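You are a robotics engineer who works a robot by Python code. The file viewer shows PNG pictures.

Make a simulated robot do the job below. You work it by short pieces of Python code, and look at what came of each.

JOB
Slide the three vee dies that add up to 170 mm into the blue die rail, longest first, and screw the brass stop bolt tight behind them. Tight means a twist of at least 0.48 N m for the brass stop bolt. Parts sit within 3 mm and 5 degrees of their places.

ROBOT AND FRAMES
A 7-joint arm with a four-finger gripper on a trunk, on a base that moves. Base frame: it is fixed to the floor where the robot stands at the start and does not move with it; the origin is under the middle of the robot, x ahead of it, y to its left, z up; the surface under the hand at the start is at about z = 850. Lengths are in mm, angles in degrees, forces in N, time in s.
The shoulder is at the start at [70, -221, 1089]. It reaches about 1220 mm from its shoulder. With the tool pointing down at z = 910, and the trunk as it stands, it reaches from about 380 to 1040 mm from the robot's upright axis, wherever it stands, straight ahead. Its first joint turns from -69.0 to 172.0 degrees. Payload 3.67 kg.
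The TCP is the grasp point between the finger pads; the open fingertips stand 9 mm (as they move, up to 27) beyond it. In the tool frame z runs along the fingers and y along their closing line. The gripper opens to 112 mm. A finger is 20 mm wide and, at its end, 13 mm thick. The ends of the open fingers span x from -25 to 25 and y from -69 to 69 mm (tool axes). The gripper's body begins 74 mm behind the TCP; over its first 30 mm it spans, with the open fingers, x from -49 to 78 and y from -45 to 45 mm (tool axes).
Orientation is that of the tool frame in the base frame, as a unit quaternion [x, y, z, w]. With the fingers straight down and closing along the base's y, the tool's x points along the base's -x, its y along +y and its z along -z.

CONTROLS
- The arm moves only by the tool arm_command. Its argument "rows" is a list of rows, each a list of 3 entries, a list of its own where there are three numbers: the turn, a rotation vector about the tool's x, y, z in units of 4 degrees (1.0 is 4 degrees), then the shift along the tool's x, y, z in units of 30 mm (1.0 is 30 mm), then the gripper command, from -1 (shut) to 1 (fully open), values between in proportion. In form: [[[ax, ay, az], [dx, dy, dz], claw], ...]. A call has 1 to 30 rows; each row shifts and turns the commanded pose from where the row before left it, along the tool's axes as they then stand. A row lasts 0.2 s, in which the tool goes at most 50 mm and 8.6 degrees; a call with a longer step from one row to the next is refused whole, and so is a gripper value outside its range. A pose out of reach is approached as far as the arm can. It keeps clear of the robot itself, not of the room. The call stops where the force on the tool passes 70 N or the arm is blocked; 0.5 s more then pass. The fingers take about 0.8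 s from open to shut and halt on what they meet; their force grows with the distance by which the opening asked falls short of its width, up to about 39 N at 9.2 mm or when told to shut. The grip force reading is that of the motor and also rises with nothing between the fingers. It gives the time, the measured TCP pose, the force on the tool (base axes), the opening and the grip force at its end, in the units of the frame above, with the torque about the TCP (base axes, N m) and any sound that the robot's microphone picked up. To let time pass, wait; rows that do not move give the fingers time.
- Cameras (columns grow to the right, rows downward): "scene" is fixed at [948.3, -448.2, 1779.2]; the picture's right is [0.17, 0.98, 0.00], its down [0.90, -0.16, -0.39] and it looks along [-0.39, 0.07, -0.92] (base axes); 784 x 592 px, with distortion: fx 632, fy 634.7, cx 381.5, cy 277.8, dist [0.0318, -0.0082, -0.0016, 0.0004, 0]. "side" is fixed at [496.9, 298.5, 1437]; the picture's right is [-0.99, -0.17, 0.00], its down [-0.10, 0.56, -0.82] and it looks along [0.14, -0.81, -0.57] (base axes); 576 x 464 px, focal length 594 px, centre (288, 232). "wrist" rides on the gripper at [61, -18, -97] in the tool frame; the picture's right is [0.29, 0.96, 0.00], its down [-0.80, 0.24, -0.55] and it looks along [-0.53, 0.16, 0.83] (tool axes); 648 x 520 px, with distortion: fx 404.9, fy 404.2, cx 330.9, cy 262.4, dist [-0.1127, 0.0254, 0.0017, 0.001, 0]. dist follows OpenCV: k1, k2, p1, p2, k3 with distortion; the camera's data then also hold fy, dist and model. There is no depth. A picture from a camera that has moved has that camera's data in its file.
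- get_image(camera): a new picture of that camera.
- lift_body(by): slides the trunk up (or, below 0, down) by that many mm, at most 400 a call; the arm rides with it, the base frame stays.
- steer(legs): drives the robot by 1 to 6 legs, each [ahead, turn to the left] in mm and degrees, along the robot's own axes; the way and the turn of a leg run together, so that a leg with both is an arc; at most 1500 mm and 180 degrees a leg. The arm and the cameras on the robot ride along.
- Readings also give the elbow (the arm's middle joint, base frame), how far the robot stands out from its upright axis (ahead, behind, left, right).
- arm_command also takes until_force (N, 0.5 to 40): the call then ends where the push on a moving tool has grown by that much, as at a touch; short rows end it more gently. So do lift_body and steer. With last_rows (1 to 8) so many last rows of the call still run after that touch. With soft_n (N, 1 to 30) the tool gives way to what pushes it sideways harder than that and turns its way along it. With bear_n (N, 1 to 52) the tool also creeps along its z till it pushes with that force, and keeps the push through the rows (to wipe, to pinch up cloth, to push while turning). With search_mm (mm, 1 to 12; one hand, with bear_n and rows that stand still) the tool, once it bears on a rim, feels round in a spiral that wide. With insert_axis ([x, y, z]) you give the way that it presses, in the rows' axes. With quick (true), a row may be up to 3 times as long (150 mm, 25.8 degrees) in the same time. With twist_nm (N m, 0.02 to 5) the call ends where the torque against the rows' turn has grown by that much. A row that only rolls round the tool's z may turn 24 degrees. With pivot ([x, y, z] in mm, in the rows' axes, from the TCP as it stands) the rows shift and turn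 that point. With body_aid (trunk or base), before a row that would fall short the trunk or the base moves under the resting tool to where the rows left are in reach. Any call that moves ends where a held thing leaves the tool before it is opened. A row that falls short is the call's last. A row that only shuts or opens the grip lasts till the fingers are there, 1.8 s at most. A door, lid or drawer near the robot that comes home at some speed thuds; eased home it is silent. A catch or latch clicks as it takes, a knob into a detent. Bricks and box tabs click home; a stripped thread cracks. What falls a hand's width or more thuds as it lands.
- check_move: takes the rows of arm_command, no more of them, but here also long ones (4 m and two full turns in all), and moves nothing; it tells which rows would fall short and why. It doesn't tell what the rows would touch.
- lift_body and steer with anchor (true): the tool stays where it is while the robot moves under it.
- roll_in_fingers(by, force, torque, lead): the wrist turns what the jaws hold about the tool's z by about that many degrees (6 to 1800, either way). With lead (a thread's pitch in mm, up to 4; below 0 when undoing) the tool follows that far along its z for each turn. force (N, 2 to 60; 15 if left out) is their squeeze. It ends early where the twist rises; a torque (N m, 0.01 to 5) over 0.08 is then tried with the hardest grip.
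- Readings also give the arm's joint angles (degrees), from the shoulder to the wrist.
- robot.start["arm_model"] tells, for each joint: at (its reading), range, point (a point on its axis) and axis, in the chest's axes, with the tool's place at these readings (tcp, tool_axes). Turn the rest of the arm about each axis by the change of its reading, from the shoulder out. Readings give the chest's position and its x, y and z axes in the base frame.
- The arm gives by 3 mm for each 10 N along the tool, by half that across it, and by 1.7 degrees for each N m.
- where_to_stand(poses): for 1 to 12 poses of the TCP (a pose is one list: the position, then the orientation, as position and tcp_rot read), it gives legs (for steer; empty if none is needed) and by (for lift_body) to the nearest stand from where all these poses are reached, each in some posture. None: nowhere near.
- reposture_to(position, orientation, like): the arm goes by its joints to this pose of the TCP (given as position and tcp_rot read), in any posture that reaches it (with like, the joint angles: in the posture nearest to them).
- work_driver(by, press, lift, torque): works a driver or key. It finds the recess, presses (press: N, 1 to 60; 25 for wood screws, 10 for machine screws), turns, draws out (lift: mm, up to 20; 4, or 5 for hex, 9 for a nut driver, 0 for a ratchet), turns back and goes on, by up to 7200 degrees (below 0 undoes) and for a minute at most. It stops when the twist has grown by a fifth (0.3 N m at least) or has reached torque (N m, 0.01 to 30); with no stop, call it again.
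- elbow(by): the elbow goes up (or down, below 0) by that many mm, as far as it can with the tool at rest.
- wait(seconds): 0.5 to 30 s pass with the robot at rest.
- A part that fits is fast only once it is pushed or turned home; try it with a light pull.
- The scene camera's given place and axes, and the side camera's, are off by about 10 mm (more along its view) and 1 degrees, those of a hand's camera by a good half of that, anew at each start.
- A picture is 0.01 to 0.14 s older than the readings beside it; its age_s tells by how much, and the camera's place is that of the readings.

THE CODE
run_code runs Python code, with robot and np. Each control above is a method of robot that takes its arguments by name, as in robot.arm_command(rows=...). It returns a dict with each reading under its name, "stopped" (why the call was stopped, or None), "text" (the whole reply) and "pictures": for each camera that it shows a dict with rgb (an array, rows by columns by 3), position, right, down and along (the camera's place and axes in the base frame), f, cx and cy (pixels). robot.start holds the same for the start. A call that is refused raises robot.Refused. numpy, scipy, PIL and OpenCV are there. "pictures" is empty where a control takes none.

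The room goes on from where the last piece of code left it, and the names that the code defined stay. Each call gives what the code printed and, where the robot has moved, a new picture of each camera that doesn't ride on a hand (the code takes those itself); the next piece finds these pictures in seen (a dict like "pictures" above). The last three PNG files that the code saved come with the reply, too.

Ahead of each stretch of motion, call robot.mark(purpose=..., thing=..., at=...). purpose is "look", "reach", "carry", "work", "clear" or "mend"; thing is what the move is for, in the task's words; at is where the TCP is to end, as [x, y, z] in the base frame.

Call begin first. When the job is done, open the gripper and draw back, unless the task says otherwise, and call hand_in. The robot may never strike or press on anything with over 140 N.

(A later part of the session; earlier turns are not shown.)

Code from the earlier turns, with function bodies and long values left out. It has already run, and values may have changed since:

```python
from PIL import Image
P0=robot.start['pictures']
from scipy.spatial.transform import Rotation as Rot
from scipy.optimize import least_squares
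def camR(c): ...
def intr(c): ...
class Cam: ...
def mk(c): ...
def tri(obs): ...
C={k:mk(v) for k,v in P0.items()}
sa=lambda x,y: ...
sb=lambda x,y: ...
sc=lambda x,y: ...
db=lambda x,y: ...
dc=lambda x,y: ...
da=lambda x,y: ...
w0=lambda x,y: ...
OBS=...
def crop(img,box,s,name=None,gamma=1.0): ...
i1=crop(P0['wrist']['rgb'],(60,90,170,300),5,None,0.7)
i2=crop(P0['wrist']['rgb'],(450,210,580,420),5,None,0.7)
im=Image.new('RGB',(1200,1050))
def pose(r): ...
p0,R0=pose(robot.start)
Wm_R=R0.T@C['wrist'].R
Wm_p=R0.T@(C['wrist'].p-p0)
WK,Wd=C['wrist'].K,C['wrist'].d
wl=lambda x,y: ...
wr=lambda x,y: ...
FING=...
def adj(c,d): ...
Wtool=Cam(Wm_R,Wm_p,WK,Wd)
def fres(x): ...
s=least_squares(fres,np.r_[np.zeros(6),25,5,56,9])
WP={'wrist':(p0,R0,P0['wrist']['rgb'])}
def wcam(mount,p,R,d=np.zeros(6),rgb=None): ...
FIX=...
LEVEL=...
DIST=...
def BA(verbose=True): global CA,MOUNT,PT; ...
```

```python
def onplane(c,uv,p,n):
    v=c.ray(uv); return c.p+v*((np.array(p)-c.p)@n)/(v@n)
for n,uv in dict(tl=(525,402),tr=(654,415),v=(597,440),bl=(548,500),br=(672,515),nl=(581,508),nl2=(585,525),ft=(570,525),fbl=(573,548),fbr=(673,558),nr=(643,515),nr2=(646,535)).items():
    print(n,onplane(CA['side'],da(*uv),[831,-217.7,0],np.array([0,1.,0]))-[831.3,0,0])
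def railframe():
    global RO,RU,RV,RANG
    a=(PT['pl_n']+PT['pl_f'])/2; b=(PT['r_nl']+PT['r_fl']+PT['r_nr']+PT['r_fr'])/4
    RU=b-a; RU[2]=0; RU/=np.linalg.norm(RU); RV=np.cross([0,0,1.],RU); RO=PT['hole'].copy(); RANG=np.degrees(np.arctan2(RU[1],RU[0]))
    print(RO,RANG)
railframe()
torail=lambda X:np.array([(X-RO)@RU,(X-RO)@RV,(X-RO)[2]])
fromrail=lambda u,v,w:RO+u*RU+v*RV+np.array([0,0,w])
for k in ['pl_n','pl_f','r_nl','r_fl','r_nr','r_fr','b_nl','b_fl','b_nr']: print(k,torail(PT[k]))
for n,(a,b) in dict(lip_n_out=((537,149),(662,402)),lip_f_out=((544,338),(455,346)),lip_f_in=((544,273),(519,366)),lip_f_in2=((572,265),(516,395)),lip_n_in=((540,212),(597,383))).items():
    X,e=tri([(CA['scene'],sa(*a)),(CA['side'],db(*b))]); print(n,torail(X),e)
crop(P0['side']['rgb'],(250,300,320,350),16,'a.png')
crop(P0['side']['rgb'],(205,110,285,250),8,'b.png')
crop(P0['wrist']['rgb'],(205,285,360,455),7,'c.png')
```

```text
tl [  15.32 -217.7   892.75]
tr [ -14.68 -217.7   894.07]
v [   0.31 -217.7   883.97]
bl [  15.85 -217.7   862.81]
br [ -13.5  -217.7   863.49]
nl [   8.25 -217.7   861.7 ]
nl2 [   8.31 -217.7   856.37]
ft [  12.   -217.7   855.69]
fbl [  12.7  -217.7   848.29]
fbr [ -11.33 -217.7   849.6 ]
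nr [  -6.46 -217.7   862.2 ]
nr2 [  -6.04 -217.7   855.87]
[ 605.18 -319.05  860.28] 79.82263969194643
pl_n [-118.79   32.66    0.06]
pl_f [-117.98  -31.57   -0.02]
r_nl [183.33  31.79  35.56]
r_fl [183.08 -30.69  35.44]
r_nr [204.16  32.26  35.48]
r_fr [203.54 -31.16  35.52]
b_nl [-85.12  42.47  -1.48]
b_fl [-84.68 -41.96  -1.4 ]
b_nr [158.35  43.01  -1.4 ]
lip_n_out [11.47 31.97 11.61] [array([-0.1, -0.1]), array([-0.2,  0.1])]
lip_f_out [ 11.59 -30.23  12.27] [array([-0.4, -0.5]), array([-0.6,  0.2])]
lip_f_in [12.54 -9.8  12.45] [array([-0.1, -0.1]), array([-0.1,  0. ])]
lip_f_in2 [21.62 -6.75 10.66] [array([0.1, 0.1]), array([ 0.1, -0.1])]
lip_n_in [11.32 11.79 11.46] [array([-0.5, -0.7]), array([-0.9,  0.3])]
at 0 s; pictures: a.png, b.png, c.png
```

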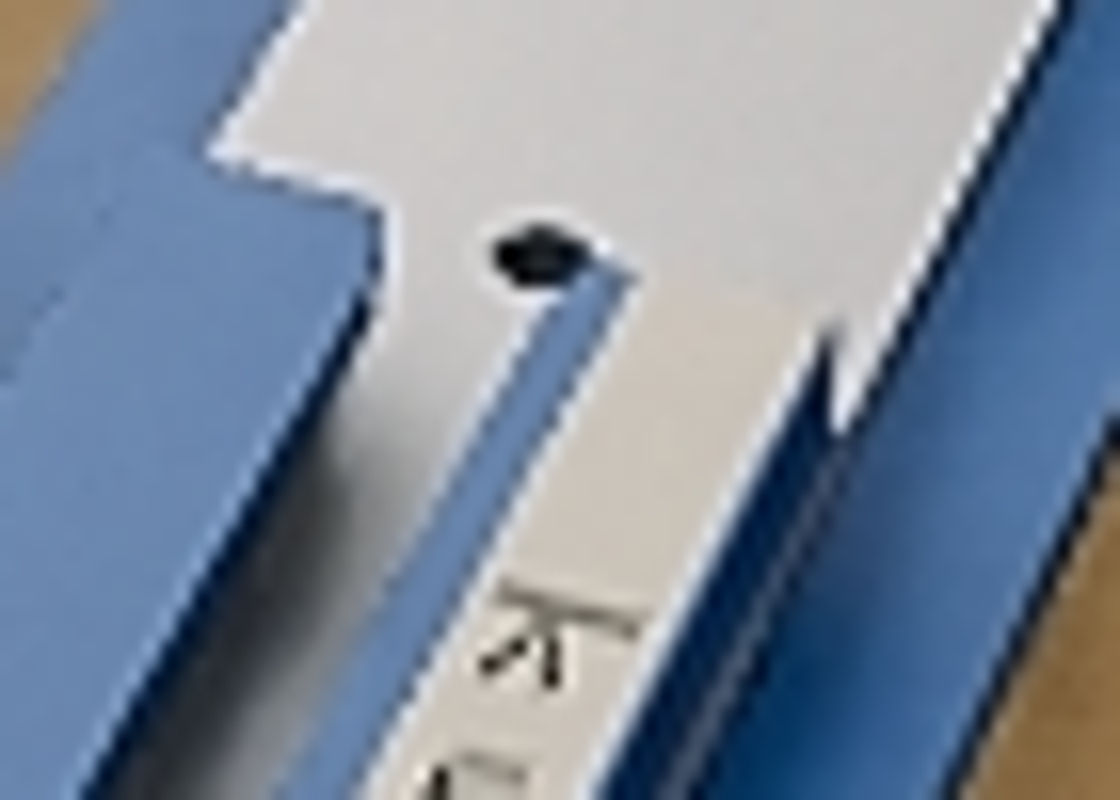

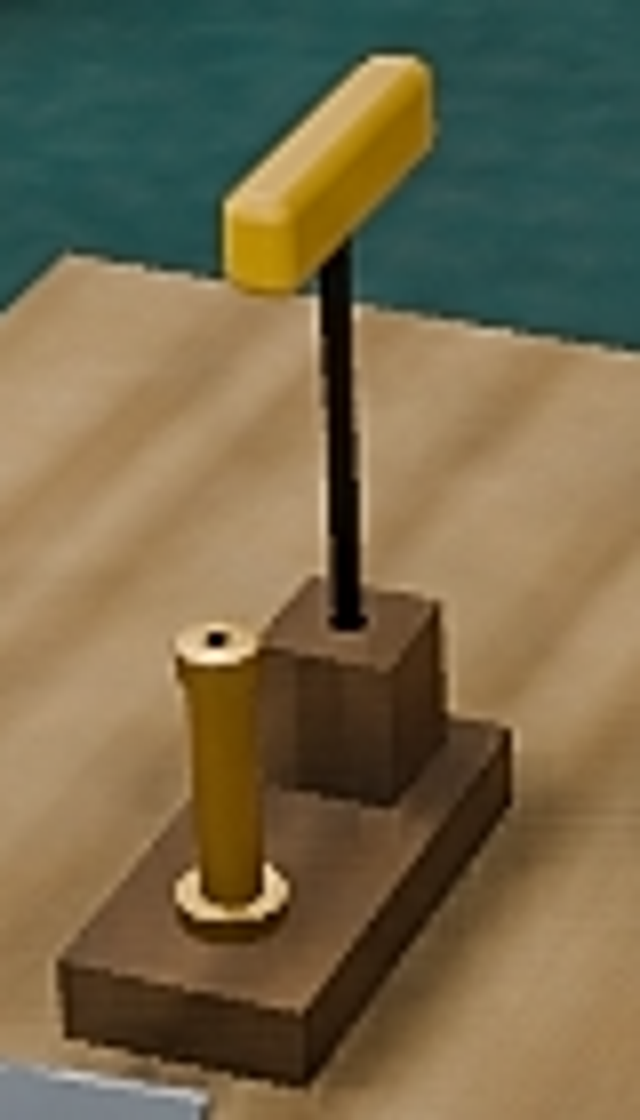

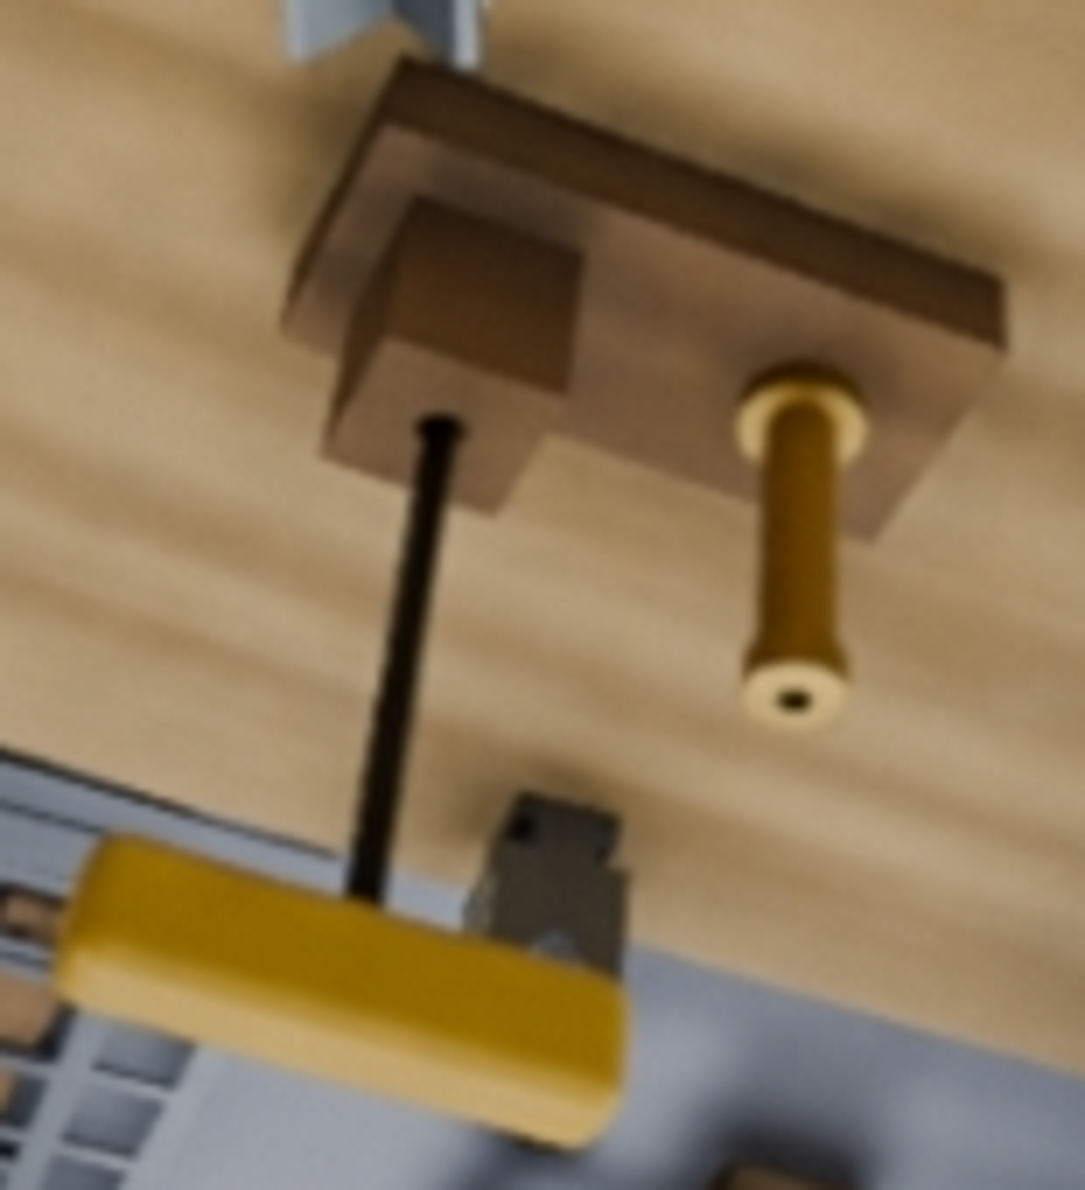

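```python
from scipy.interpolate import CubicSpline, PchipInterpolator
from scipy.spatial.transform import Slerp
def Ry(yaw):
    a=np.radians(yaw); x=np.array([np.cos(a),np.sin(a),0]); z=np.array([0,0,-1.]); return np.array([x,np.cross(z,x),z]).T
yawof=lambda R:np.degrees(np.arctan2(R[1,0],R[0,0]))%360
claw=lambda o:float(np.clip(o/56-1,-1,1))
def torows(ps,Rs,gs):
    rows=[]
    for i in range(1,len(ps)):
        a=Rot.from_matrix(Rs[i-1].T@Rs[i]).as_rotvec(degrees=True)/4; d=Rs[i-1].T@(ps[i]-ps[i-1])/30
        rows.append([a.tolist(),d.tolist(),float(gs[i])])
    return rows
def plan(p,R,pts,R1,g0,g1,v=42,w=7.5,rr=(0,1),gr=(0,1),rad=40,nmin=2):
    """polyline with rounded corners, eased speed; turn over the share rr of the way, grip change over gr"""
    W=[np.array(p,float)]+[np.array(q,float) for q in pts]; D=[W[0]]
    for i in range(1,len(W)-1):
        a,b,c=W[i-1],W[i],W[i+1]; la,lc=np.linalg.norm(a-b),np.linalg.norm(c-b)
        r0=rad[i-1] if np.ndim(rad) else rad
        ra=min(r0,la*(1 if i==1 else .5)); rc=min(r0,lc*(1 if i==len(W)-2 else .5))
        A=b+(a-b)/la*ra; B=b+(c-b)/lc*rc
        for t in np.linspace(0,1,20): D.append((1-t)**2*A+2*t*(1-t)*b+t*t*B)
    D.append(W[-1]); D=np.array(D); S=np.r_[0,np.cumsum(np.linalg.norm(np.diff(D,axis=0),axis=1)+1e-9)]; S/=S[-1]
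    rv=Rot.from_matrix(R.T@R1).as_rotvec()
    def ease(t,k=.25):
        t=np.clip(t,0,1); m=1/(1-k)
        return np.where(t<k,m*t*t/(2*k),np.where(t>1-k,1-m*(1-t)**2/(2*k),m*(t-k/2)))
    tt=np.linspace(0,1,400); inv=lambda s:np.interp(s,ease(tt),tt)
    for n in range(nmin,90):
        t=np.linspace(0,1,n+1); s=ease(t)
        ps=np.array([np.interp(s,S,D[:,j]) for j in range(3)]).T
        f=ease((t-inv(rr[0]))/(inv(rr[1])-inv(rr[0])),.15)
        if np.linalg.norm(np.diff(ps,axis=0),axis=1).max()<=v and np.degrees(np.linalg.norm(rv))*np.diff(f).max()<=w: break
    Rs=[R@Rot.from_rotvec(rv*x).as_matrix() for x in f]
    gs=g0+(g1-g0)*np.clip((s-gr[0])/(gr[1]-gr[0]),0,1)
    return ps,Rs,gs
LAST=robot.start; G=1.0
def show(r):
    p,R=pose(r)
    print('t',r['clock'],'p',p,'yaw %.2f'%yawof(R),'z',np.round(R[:,2],4).tolist(),'F',r['contact_force'],'T',r['wrist_torque'],'open',r['opening'],'gf',r['gripper_force'],'J',r['joint angles'],'stop',r['stopped'],r.get('sound',''))
def run(rows,**kw):
    global LAST,G
    r=robot.arm_command(rows=rows,**kw); LAST=r; G=rows[-1][2]; show(r); return r
def go(pts,R1=None,g=None,cmd={},dry=False,**kw):
    p,R=pose(LAST)
    ps,Rs,gs=plan(p,R,pts,R if R1 is None else R1,G,G if g is None else g,**kw)
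    rows=torows(ps,Rs,gs)
    if dry:
        for a,b,c in zip(ps,Rs,gs): print(a,round(yawof(b),1),round((c+1)*56))
        print(robot.check_move(rows=rows)['text']); return
    return run(rows,**cmd)
q=lambda y:Rot.from_matrix(Ry(y)).as_quat().tolist()
poses=[[832,-268,895]+q(270.8),list(fromrail(-55,0,47))+q(260),list(fromrail(133,0,47))+q(260),[623,-616,895]+q(193.7),[876,-529,895]+q(174.7),[727,-519,930]+q(215),[716,-585,1020]+q(260),[716,-585,1120]+q(260),[605,-319,1090]+q(260)]
poses=[[float(a) for a in b] for b in poses]
print(robot.where_to_stand(poses=poses)['text'])
go([[832,-268,975]],Ry(270.8),claw(60),dry=True)
```

```text
legs: [[75.0, 0.0]]
by: 0.0
[ 426.9 -596.7 1148.2] 180.0 112
[ 430.23 -593.99 1146.77] 181.1 112
[ 440.24 -585.88 1142.5 ] 184.4 110
[ 456.91 -572.35 1135.37] 189.8 108
[ 480.25 -553.41 1125.39] 195.7 105
[ 509.42 -529.74 1112.92] 201.7 101
[ 539.43 -505.39 1100.09] 207.6 98
[ 569.44 -481.05 1087.26] 213.5 94
[ 599.44 -456.7  1074.43] 219.5 90
[ 629.45 -432.35 1061.6 ] 225.4 86
[ 659.46 -408.   1048.77] 231.3 82
[ 689.46 -383.65 1035.94] 237.3 78
[ 719.47 -359.31 1023.11] 243.2 74
[ 749.48 -334.96 1010.28] 249.1 71
[ 778.65 -311.29  997.81] 255.1 67
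[ 801.99 -292.35  987.83] 261.0 64
[ 818.66 -278.82  980.7 ] 266.4 62
[ 828.67 -270.71  976.43] 269.7 60
[ 832. -268.  975.] 270.8 60
every row is in reach
at 0 s; pictures: scene, side
```

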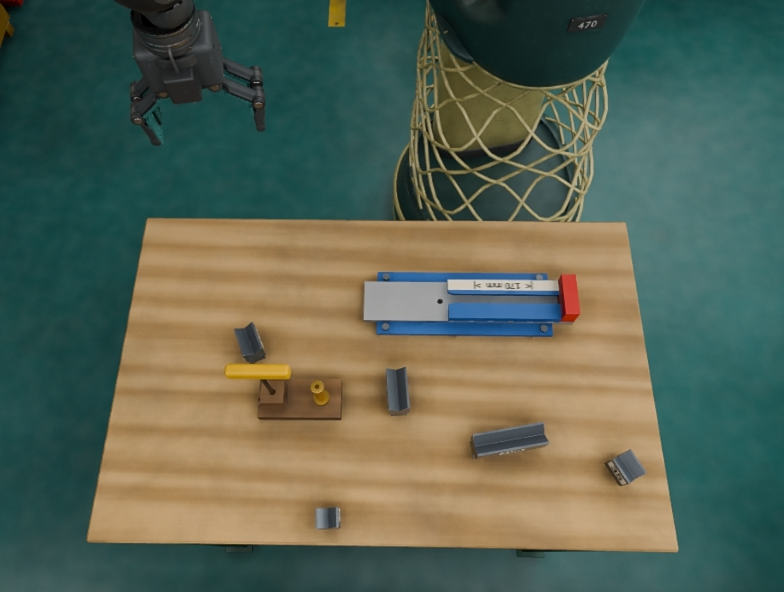

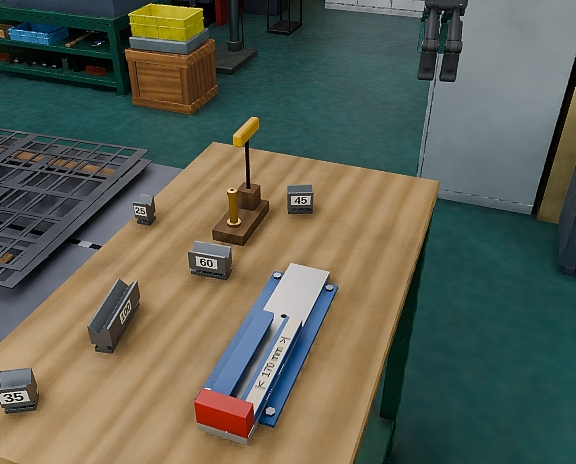

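```python
for ps_ in poses:
    t=robot.where_to_stand(poses=[ps_])['text'].replace('\n',' ')
    a,b,c=plan(p0,R0,[ps_[:3]],Rot.from_quat(ps_[3:]).as_matrix(),1,1)
    print(np.round(ps_[:3]),t,'|',robot.check_move(rows=torows(a,b,c))['text'])
seq=[([832,-268,975],270.8),([832,-268,895],270.8),(fromrail(-55,0,90),260),(fromrail(-55,0,47),260),(fromrail(133,0,47),260),(fromrail(133,0,110),260),([623,-616,980],193.7),([623,-616,895],193.7),(fromrail(0,0,47),260),([876,-529,980],174.7),([876,-529,895],174.7),(fromrail(0,0,47),260),([727,-519,930],215),([716,-585,1120],260)]
print(robot.check_move(rows=torows([p0]+[np.array(a,float) for a,b in seq],[R0]+[Ry(b) for a,b in seq],[1]*20))['text'])
```

```text
[ 832. -268.  895.] legs: [] by: 0.0 | every row is in reach
[ 595. -373.  907.] legs: [] by: 0.0 | every row is in reach
[ 629. -188.  907.] legs: [] by: 0.0 | every row is in reach
[ 623. -616.  895.] legs: [] by: 0.0 | every row is in reach
[ 876. -529.  895.] legs: [[75.0, 0.0]] by: 0.0 | every row is in reach
[ 727. -519.  930.] legs: [] by: 0.0 | every row is in reach
[ 716. -585. 1020.] legs: [] by: 0.0 | every row is in reach
[ 716. -585. 1120.] legs: [] by: 0.0 | every row is in reach
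[ 605. -319. 1090.] legs: [] by: 0.0 | every row is in reach
every row is in reach
at 0 s; pictures: scene, side
```

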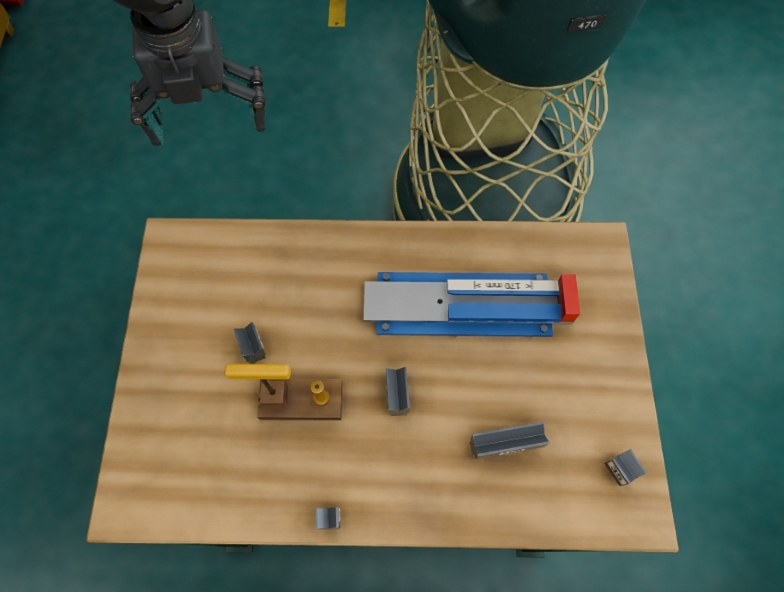

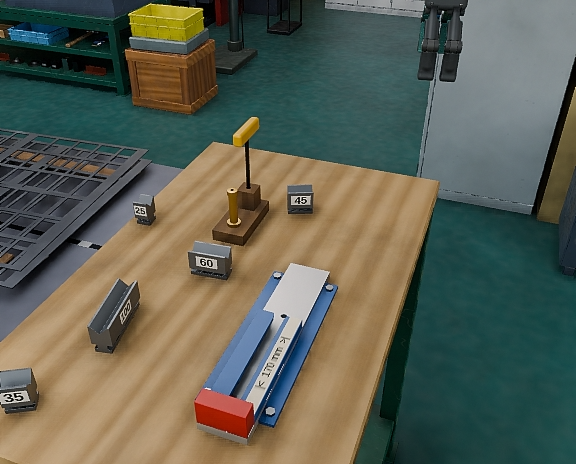

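```python
def snap(name,s=2):
    r=robot.get_image(camera='wrist'); c=r['pictures']['wrist']
    p,R=pose(r) if 'position' in r else pose(LAST)
    SN[name]=(p,R,c['rgb'],c)
    print(name,'cam in tool',R.T@(c['position']-p),Rot.from_matrix(Wm_R.T@R.T@camR(c)).as_rotvec(degrees=True))
    crop(c['rgb'],(0,0,648,520),s,'w.png'); return wcam(MOUNT,p,R,rgb=c['rgb'])
SN={}
robot.mark(purpose='reach',thing='100 mm vee die',at=[832,-268,895])
r=go([[832,-268,970]],Ry(270.8),claw(66))
print(r['text']); print(r['pictures'].keys())
c1=snap('w1')
for k in ['d100_nr','d100_fr','d100_nl','d100_fl','r_fr','r_fl']: print(k,c1.proj(PT[k])*2)
```

```text
t 4.2 p [ 833.2 -268.6  970.8] yaw 270.65 z [-0.0028, 0.0028, -1.0] F [-0.6, -0.3, 0.1] T [0.02, 0.03, 0.0] open 67.6 gf 0.0 J [138.5, -6.4, -12.4, 87.8, 16.3, -53.2, -105.9] stop None 
clock: 4.2
position: [833.2, -268.6, 970.8]
tcp_rot: [0.711, -0.703, -0.002, 0.0]
contact_force: [-0.6, -0.3, 0.1]
wrist_torque: [0.02, 0.03, 0.0]
opening: 67.6
gripper_force: 0.0
joint angles: [138.5, -6.4, -12.4, 87.8, 16.3, -53.2, -105.9]
elbow: [437.7, -171.9, 1453.5]
joints allow a turn about the tool's z of: [60.0, -110.0]
trunk travel left (down, up): [-537.0, 303.0]
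robot x, y, heading: [1.1, -1.8, 0.0]
stands out: [897.0, 280.0, 300.0, 355.0]
chest position: [-0.3, -0.6, 1088.7]
chest axes: [[1.0, 0.0, -0.0001], [0.0, 1.0, 0.0005], [0.0001, -0.0005, 1.0]]
dict_keys([])
w1 cam in tool [ 59.54 -18.45 -96.02] [-0.01  0.06 -0.22]
d100_nr [661.74 533.83]
d100_fr [548.5  504.41]
d100_nl [810.95 129.89]
d100_fl [665.35  78.13]
r_fr [970.43 843.82]
r_fl [1010.37  811.85]
at 4 s; pictures: scene, side, w.png
```

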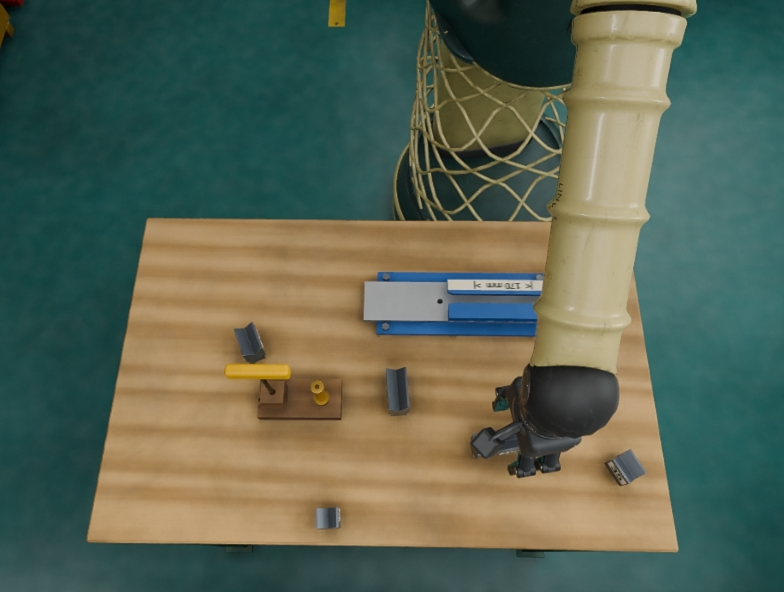

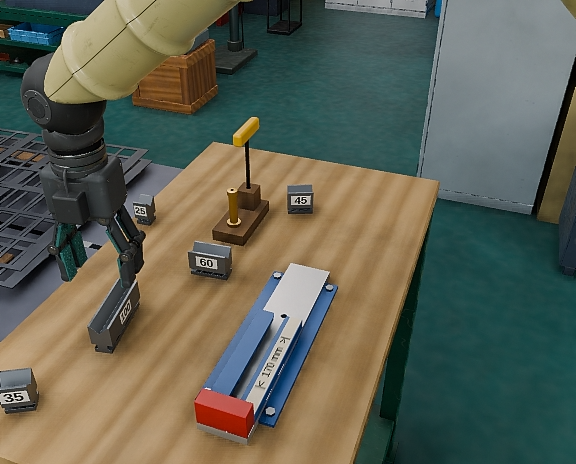

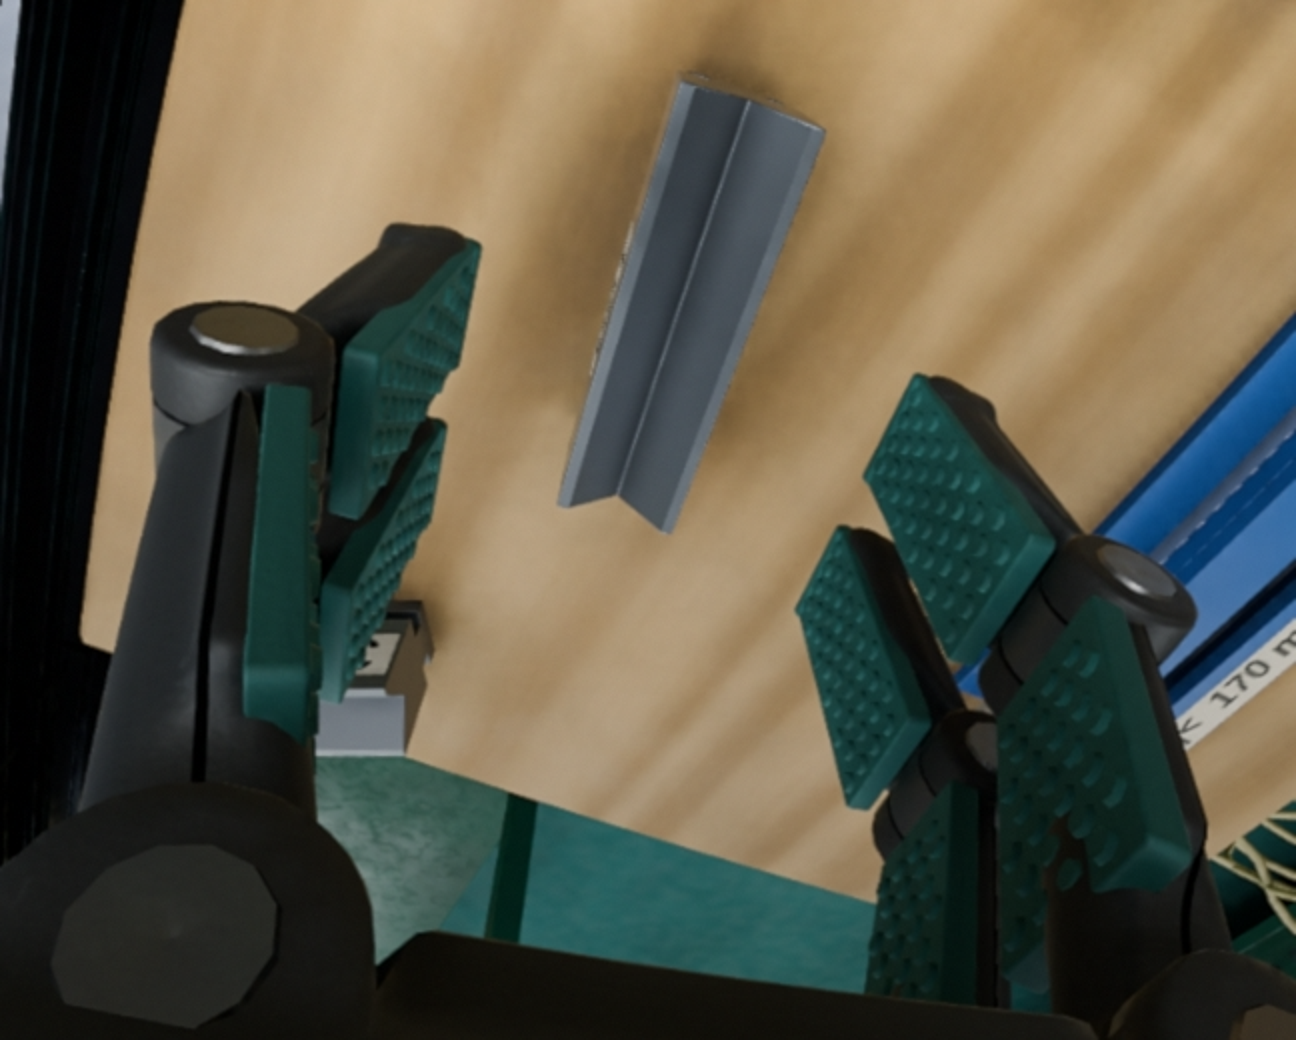

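```python
def tiles(img,pts,name,h=12,s=14,cols=4,gamma=.8,marks=True):
    from PIL import ImageDraw
    n=len(pts); W=2*h*s; im=Image.new('RGB',(W*min(cols,n),W*((n+cols-1)//cols)))
    for i,(k,uv) in enumerate(pts.items()):
        x0,y0=int(round(uv[0]))-h,int(round(uv[1]))-h
        t=crop(img,(x0,y0,x0+2*h,y0+2*h),s,None,gamma); d=ImageDraw.Draw(t)
        a,b=(uv[0]-x0)*s,(uv[1]-y0)*s
        if marks: d.ellipse([a-2,b-2,a+2,b+2],fill='red')
        d.text((3,3),f'{k} {x0},{y0}',fill='yellow'); im.paste(t,(W*(i%cols),W*(i//cols)))
    im.save(name)
MNOM=np.array([60.7,-18,-96.6])
def addview(name):
    p,R,rgb,c=SN[name]; Rc=camR(c)@Wm_R.T
    Ra=R@Rot.from_rotvec(Rot.from_matrix(R.T@Rc).as_rotvec()/2).as_matrix()
    WP[name]=((p+c['position']-Ra@MNOM)/2,Ra,rgb)
SN['wrist']=(p0,R0,P0['wrist']['rgb'],P0['wrist']); addview('wrist'); addview('w1')
new={'d100_nr':w0(671,534),'d100_fr':w0(558,506),'d100_nl':w0(826,130),'d100_fl':w0(680,80)}
tiles(SN['w1'][2],new,'a.png')
for k,uv in new.items(): OBS[k]['w1']=uv
OBS['t_fr']={'scene':(678.5,551),'w1':w0(79,638)}; LEVEL[-1].append('t_fr')
BA(); railframe()
for nm,uv,x in [('l25',w0(482,245),25),('l5',w0(460,366),5),('l-5',w0(447,423),-5),('r25',w0(916,373),25),('r5',w0(863,477),5),('r-5',w0(840,526),-5),('r-25',w0(795,610),-25)]:
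    print(nm,onplane(MOUNT,uv,[x,0,0],np.array([1.,0,0])))
```

```text
cost 20.117476251563552 mount [-1.04 -1.11  2.14 -0.12  0.24 -0.26 25.05  5.03 56.4   8.86] scene [-8.   -3.28 -1.48  0.15 -0.94 -0.38] side [ 5.11 -2.88  3.54 -0.26 -0.07 -0.44]
[[-0.01 -0.02  0.01  0.01 -0.01 -0.03]
 [ 0.07 -0.02  0.01  0.01 -0.    0.04]]
pl_n [ 550.88 -430.1   861.24] {'scene': [0.1, -0.0], 'side': [-0.1, 0.1], 'wrist': [-0.1, -0.2]}
pl_f [ 614.04 -440.61  861.16] {'scene': [0.2, -0.3], 'side': [0.1, -0.0], 'wrist': [-0.2, 0.2]}
hole [ 603.84 -319.24  861.18] {'scene': [0.1, -0.0], 'side': [-0.2, -0.2], 'wrist': [0.1, -0.2]}
b_nl [ 547.19 -395.31  859.73] {'scene': [-0.2, 0.1], 'side': [0.2, -0.2], 'wrist': [0.2, 0.2]}
b_fl [ 630.09 -409.76  859.8 ] {'scene': [0.0, 0.2], 'side': [0.0, -0.0], 'wrist': [0.1, -0.1]}
b_nr [ 589.58 -156.28  859.81] {'scene': [0.1, 0.5], 'side': [0.4, 0.0]}
r_nl [ 605.01 -133.76  896.63] {'scene': [-0.3, 0.2], 'side': [0.0, 0.3]}
r_nr [ 608.22 -113.24  896.55] {'scene': [0.1, 0.0], 'side': [0.1, -0.1]}
r_fr [ 670.33 -125.05  896.58] {'scene': [-0.2, -0.1], 'side': [-0.1, 0.1]}
r_fl [ 666.26 -145.04  896.5 ] {'scene': [0.0, -0.5], 'side': [-0.3, -0.2]}
bolt_top [ 725.5  -518.99  937.17] {'scene': [-0.1, 0.2], 'side': [0.4, 0.1], 'wrist': [0.1, 0.2]}
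key_hole [ 714.74 -584.43  904.93] {'scene': [-0.4, 0.1], 'side': [0.1, 0.2], 'wrist': [0.3, 0.1]}
d100_nr [ 814.58 -218.44  894.6 ] {'scene': [-0.1, 0.1], 'side': [0.1, -0.0], 'w1': [-0.0, 0.1]}
d100_fr [ 843.94 -217.97  894.5 ] {'scene': [0.4, -0.5], 'side': [0.1, -0.4], 'wrist': [-0.2, 0.4], 'w1': [-0.0, -0.1]}
d100_nl [ 815.69 -318.37  894.65] {'scene': [-0.0, 0.1], 'side': [0.4, 0.1], 'w1': [-0.1, -0.0]}
d100_fl [ 845.43 -318.04  894.68] {'scene': [0.5, -0.2], 'side': [-0.1, 0.2], 'wrist': [-0.0, -0.3], 'w1': [-0.0, -0.1]}
d45_nl [ 608.8  -633.41  894.64] {'scene': [-0.1, 0.0], 'side': [-0.0, -0.2], 'wrist': [0.2, -0.4]}
d45_nr [ 602.04 -605.22  894.62] {'scene': [-0.0, -0.0], 'side': [0.1, 0.0]}
d45_fl [ 652.21 -623.07  894.63] {'scene': [0.3, 0.4], 'side': [-0.2, -0.4], 'wrist': [0.1, -0.2]}
d45_fr [ 645.59 -594.37  894.62] {'scene': [0.4, -0.1], 'side': [0.2, 0.4], 'wrist': [-0.5, 0.3]}
d60_nl [ 704.31 -421.37  894.69] {'scene': [-0.3, -0.1], 'side': [0.1, 0.6]}
d60_nr [ 706.16 -392.59  894.59] {'scene': [-0.4, -0.8], 'side': [-1.1, 0.1]}
d60_fl [ 763.75 -427.36  894.61] {'scene': [0.3, 0.6], 'side': [0.4, -0.2]}
d60_fr [ 765.97 -397.7   894.59] {'scene': [0.2, 0.1], 'side': [0.2, -0.2]}
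d25_nl [ 875.09 -543.48  894.7 ] {'scene': [-0.3, 0.1], 'side': [-0.0, 0.8]}
d25_nr [ 878.05 -514.63  894.58] {'scene': [-0.3, -0.6], 'side': [-1.1, -0.1]}
d25_fl [ 900.47 -545.77  894.63] {'scene': [0.1, 0.2], 'side': [0.3, -0.0]}
d25_fr [ 903.37 -517.    894.57] {'scene': [0.1, -0.1], 'side': [-0.2, -0.4]}
t_nl [ 371.51 -772.76  848.22] {'scene': [-0.0, -0.1], 'side': [-0.1, 0.1]}
t_fl [ 861.57 -860.12  848.21] {'scene': [-0.0, -0.1], 'side': [-0.1, -0.0]}
t_fr [1002.31  -74.72  848.23] {'scene': [-0.2, 0.4], 'w1': [0.2, 0.2]}
[ 603.84 -319.24  861.18] 79.81421369206424
l25 [ 25.   -33.99  22.56]
l5 [  5.   -34.02  24.07]
l-5 [ -5.   -34.3   23.25]
r25 [25.   34.22 23.37]
r5 [ 5.   34.31 23.83]
r-5 [-5.   34.37 23.27]
r-25 [-25.    34.1   23.41]
at 4 s; pictures: a.png
```

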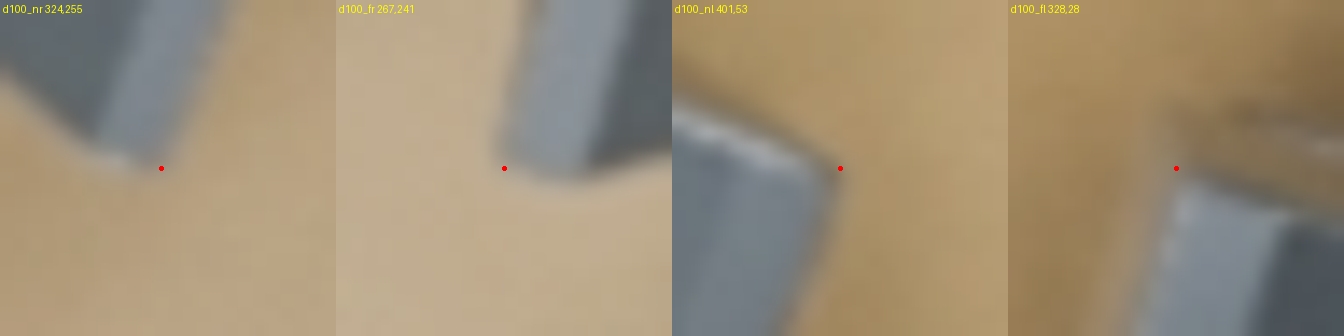

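```python
def go(pts,R1=None,g=None,cmd={},dry=False,frm=None,extra=[],pre=[],**kw):
    p,R=frm if frm is not None else pose(LAST)
    g0=pre[-1][2] if pre else G
    ps,Rs,gs=plan(p,R,pts,R if R1 is None else R1,g0,g0 if g is None else g,**kw)
    rows=pre+torows(ps,Rs,gs)+extra
    if dry:
        for a,b,c in zip(ps,Rs,gs): print(a,round(yawof(b),1),round((c+1)*56))
        return
    return run(rows,**cmd)
still=lambda g:[[0,0,0],[0,0,0],float(g)]
robot.mark(purpose='reach',thing='100 mm vee die',at=[829.9,-268.2,895.5])
r=go([[829.9,-268.2,935],[829.9,-268.2,895.5]],Ry(270.75),claw(46),frm=WP['w1'][:2],v=22,extra=[still(-1)])
c2=snap('w2'); addview('w2'); print(WP['w2'][0])
```

```text
t 6.0 p [ 834.8 -273.5  913.9] yaw 270.80 z [0.0467, -0.0067, -0.9989] F [-0.1, -0.8, -0.6] T [0.0, -0.01, 0.0] open 0.2 gf 30.0 J [135.7, -5.1, -11.2, 90.3, 16.0, -44.7, -106.2] stop stopped in row 6: the force on the tool passed its limit at 102 N (the readings are from after the stop); the commanded pose is now the measured one 
w2 cam in tool [ 58.34 -19.71 -96.46] [-0.05  0.11  0.03]
[ 835.58 -272.3   913.87]
at 6 s; hardest force stop 102 N; pictures: scene, side, w.png
```

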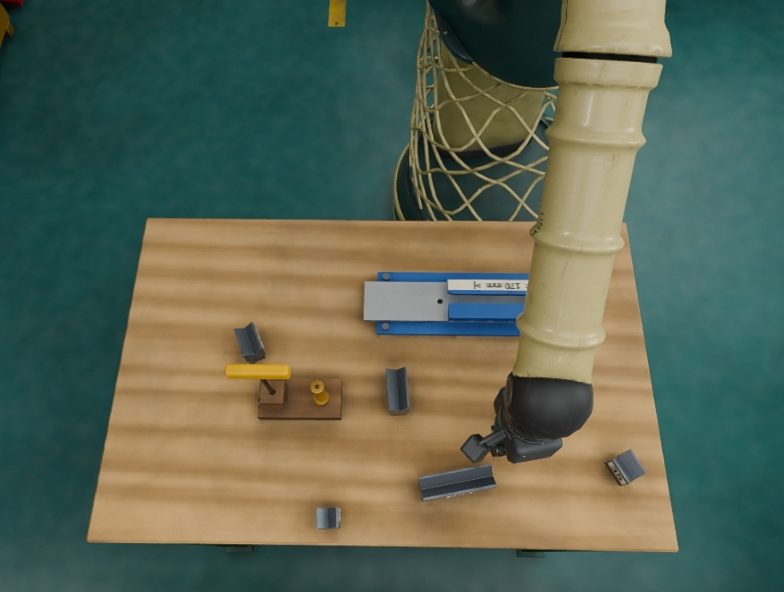

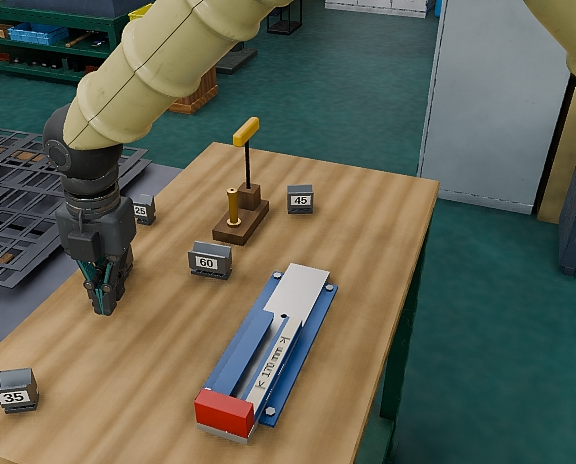

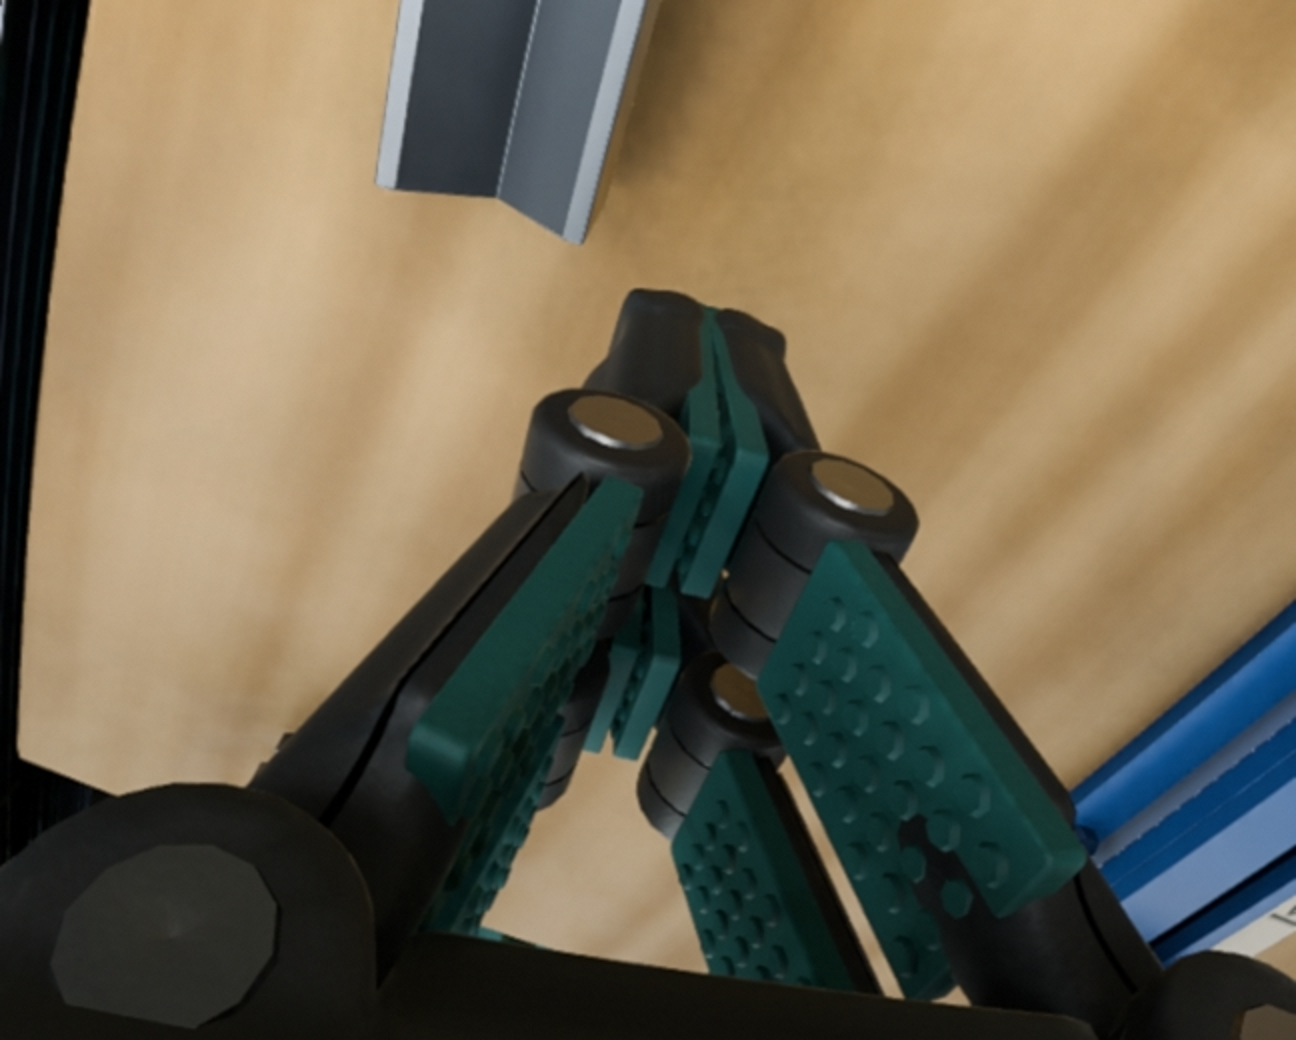

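```python
print(r['text'])
a,b,c=plan(*WP['w1'][:2],[[829.9,-268.2,935],[829.9,-268.2,895.5]],Ry(270.75),claw(66),claw(46),v=22)
print(a,(c+1)*56)
for x in torows(a,b,c): print(np.round(x[0],3),np.round(x[1],3),x[2])
S2=dict(seen)
crop(seen['scene']['rgb'],(400,380,600,520),6,'a.png',.8)
crop(seen['side']['rgb'],(30,180,180,340),7,'b.png',.6)
c2b=snap('w2b'); print(SN['w2b'][0])
```

```text
clock: 6.0
position: [834.8, -273.5, 913.9]
tcp_rot: [0.712, -0.702, 0.019, -0.014]
contact_force: [-0.1, -0.8, -0.6]
wrist_torque: [0.0, -0.01, 0.0]
opening: 0.2
gripper_force: 30.0
joint angles: [135.7, -5.1, -11.2, 90.3, 16.0, -44.7, -106.2]
elbow: [459.4, -182.5, 1436.0]
joints allow a turn about the tool's z of: [70.0, -120.0]
trunk travel left (down, up): [-539.0, 301.0]
robot x, y, heading: [1.1, -1.8, 0.0]
stands out: [889.0, 280.0, 300.0, 360.0]
chest position: [0.8, -1.4, 1088.9]
chest axes: [[1.0, 0.0008, -0.0005], [-0.0008, 1.0, 0.0009], [0.0005, -0.0009, 1.0]]
stops so far: 1, the hardest at 102 N
stopped in row 6: the force on the tool passed its limit at 102 N (the readings are from after the stop); the commanded pose is now the measured one
[[ 833.39 -268.02  970.51]
 [ 832.66 -268.06  962.53]
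 [ 831.25 -268.13  943.05]
 [ 830.34 -268.18  923.04]
 [ 829.94 -268.2   903.51]
 [ 829.9  -268.2   895.5 ]] [66.   63.87 58.67 53.33 48.13 46.  ]
[0.01 0.01 0.  ] [0.   0.02 0.27] 0.1404761904761905
[0.01 0.01 0.  ] [0.   0.05 0.65] 0.047619047619047616
[0.01 0.01 0.  ] [0.   0.03 0.67] -0.047619047619047644
[0.01 0.01 0.  ] [0.   0.01 0.65] -0.14047619047619053
[0.01 0.01 0.  ] [0.   0.   0.27] -0.1785714285714286
w2b cam in tool [ 58.34 -19.71 -96.46] [-0.05  0.11  0.03]
[ 834.8 -273.5  913.9]
at 6 s; pictures: a.png, b.png, w.png
```

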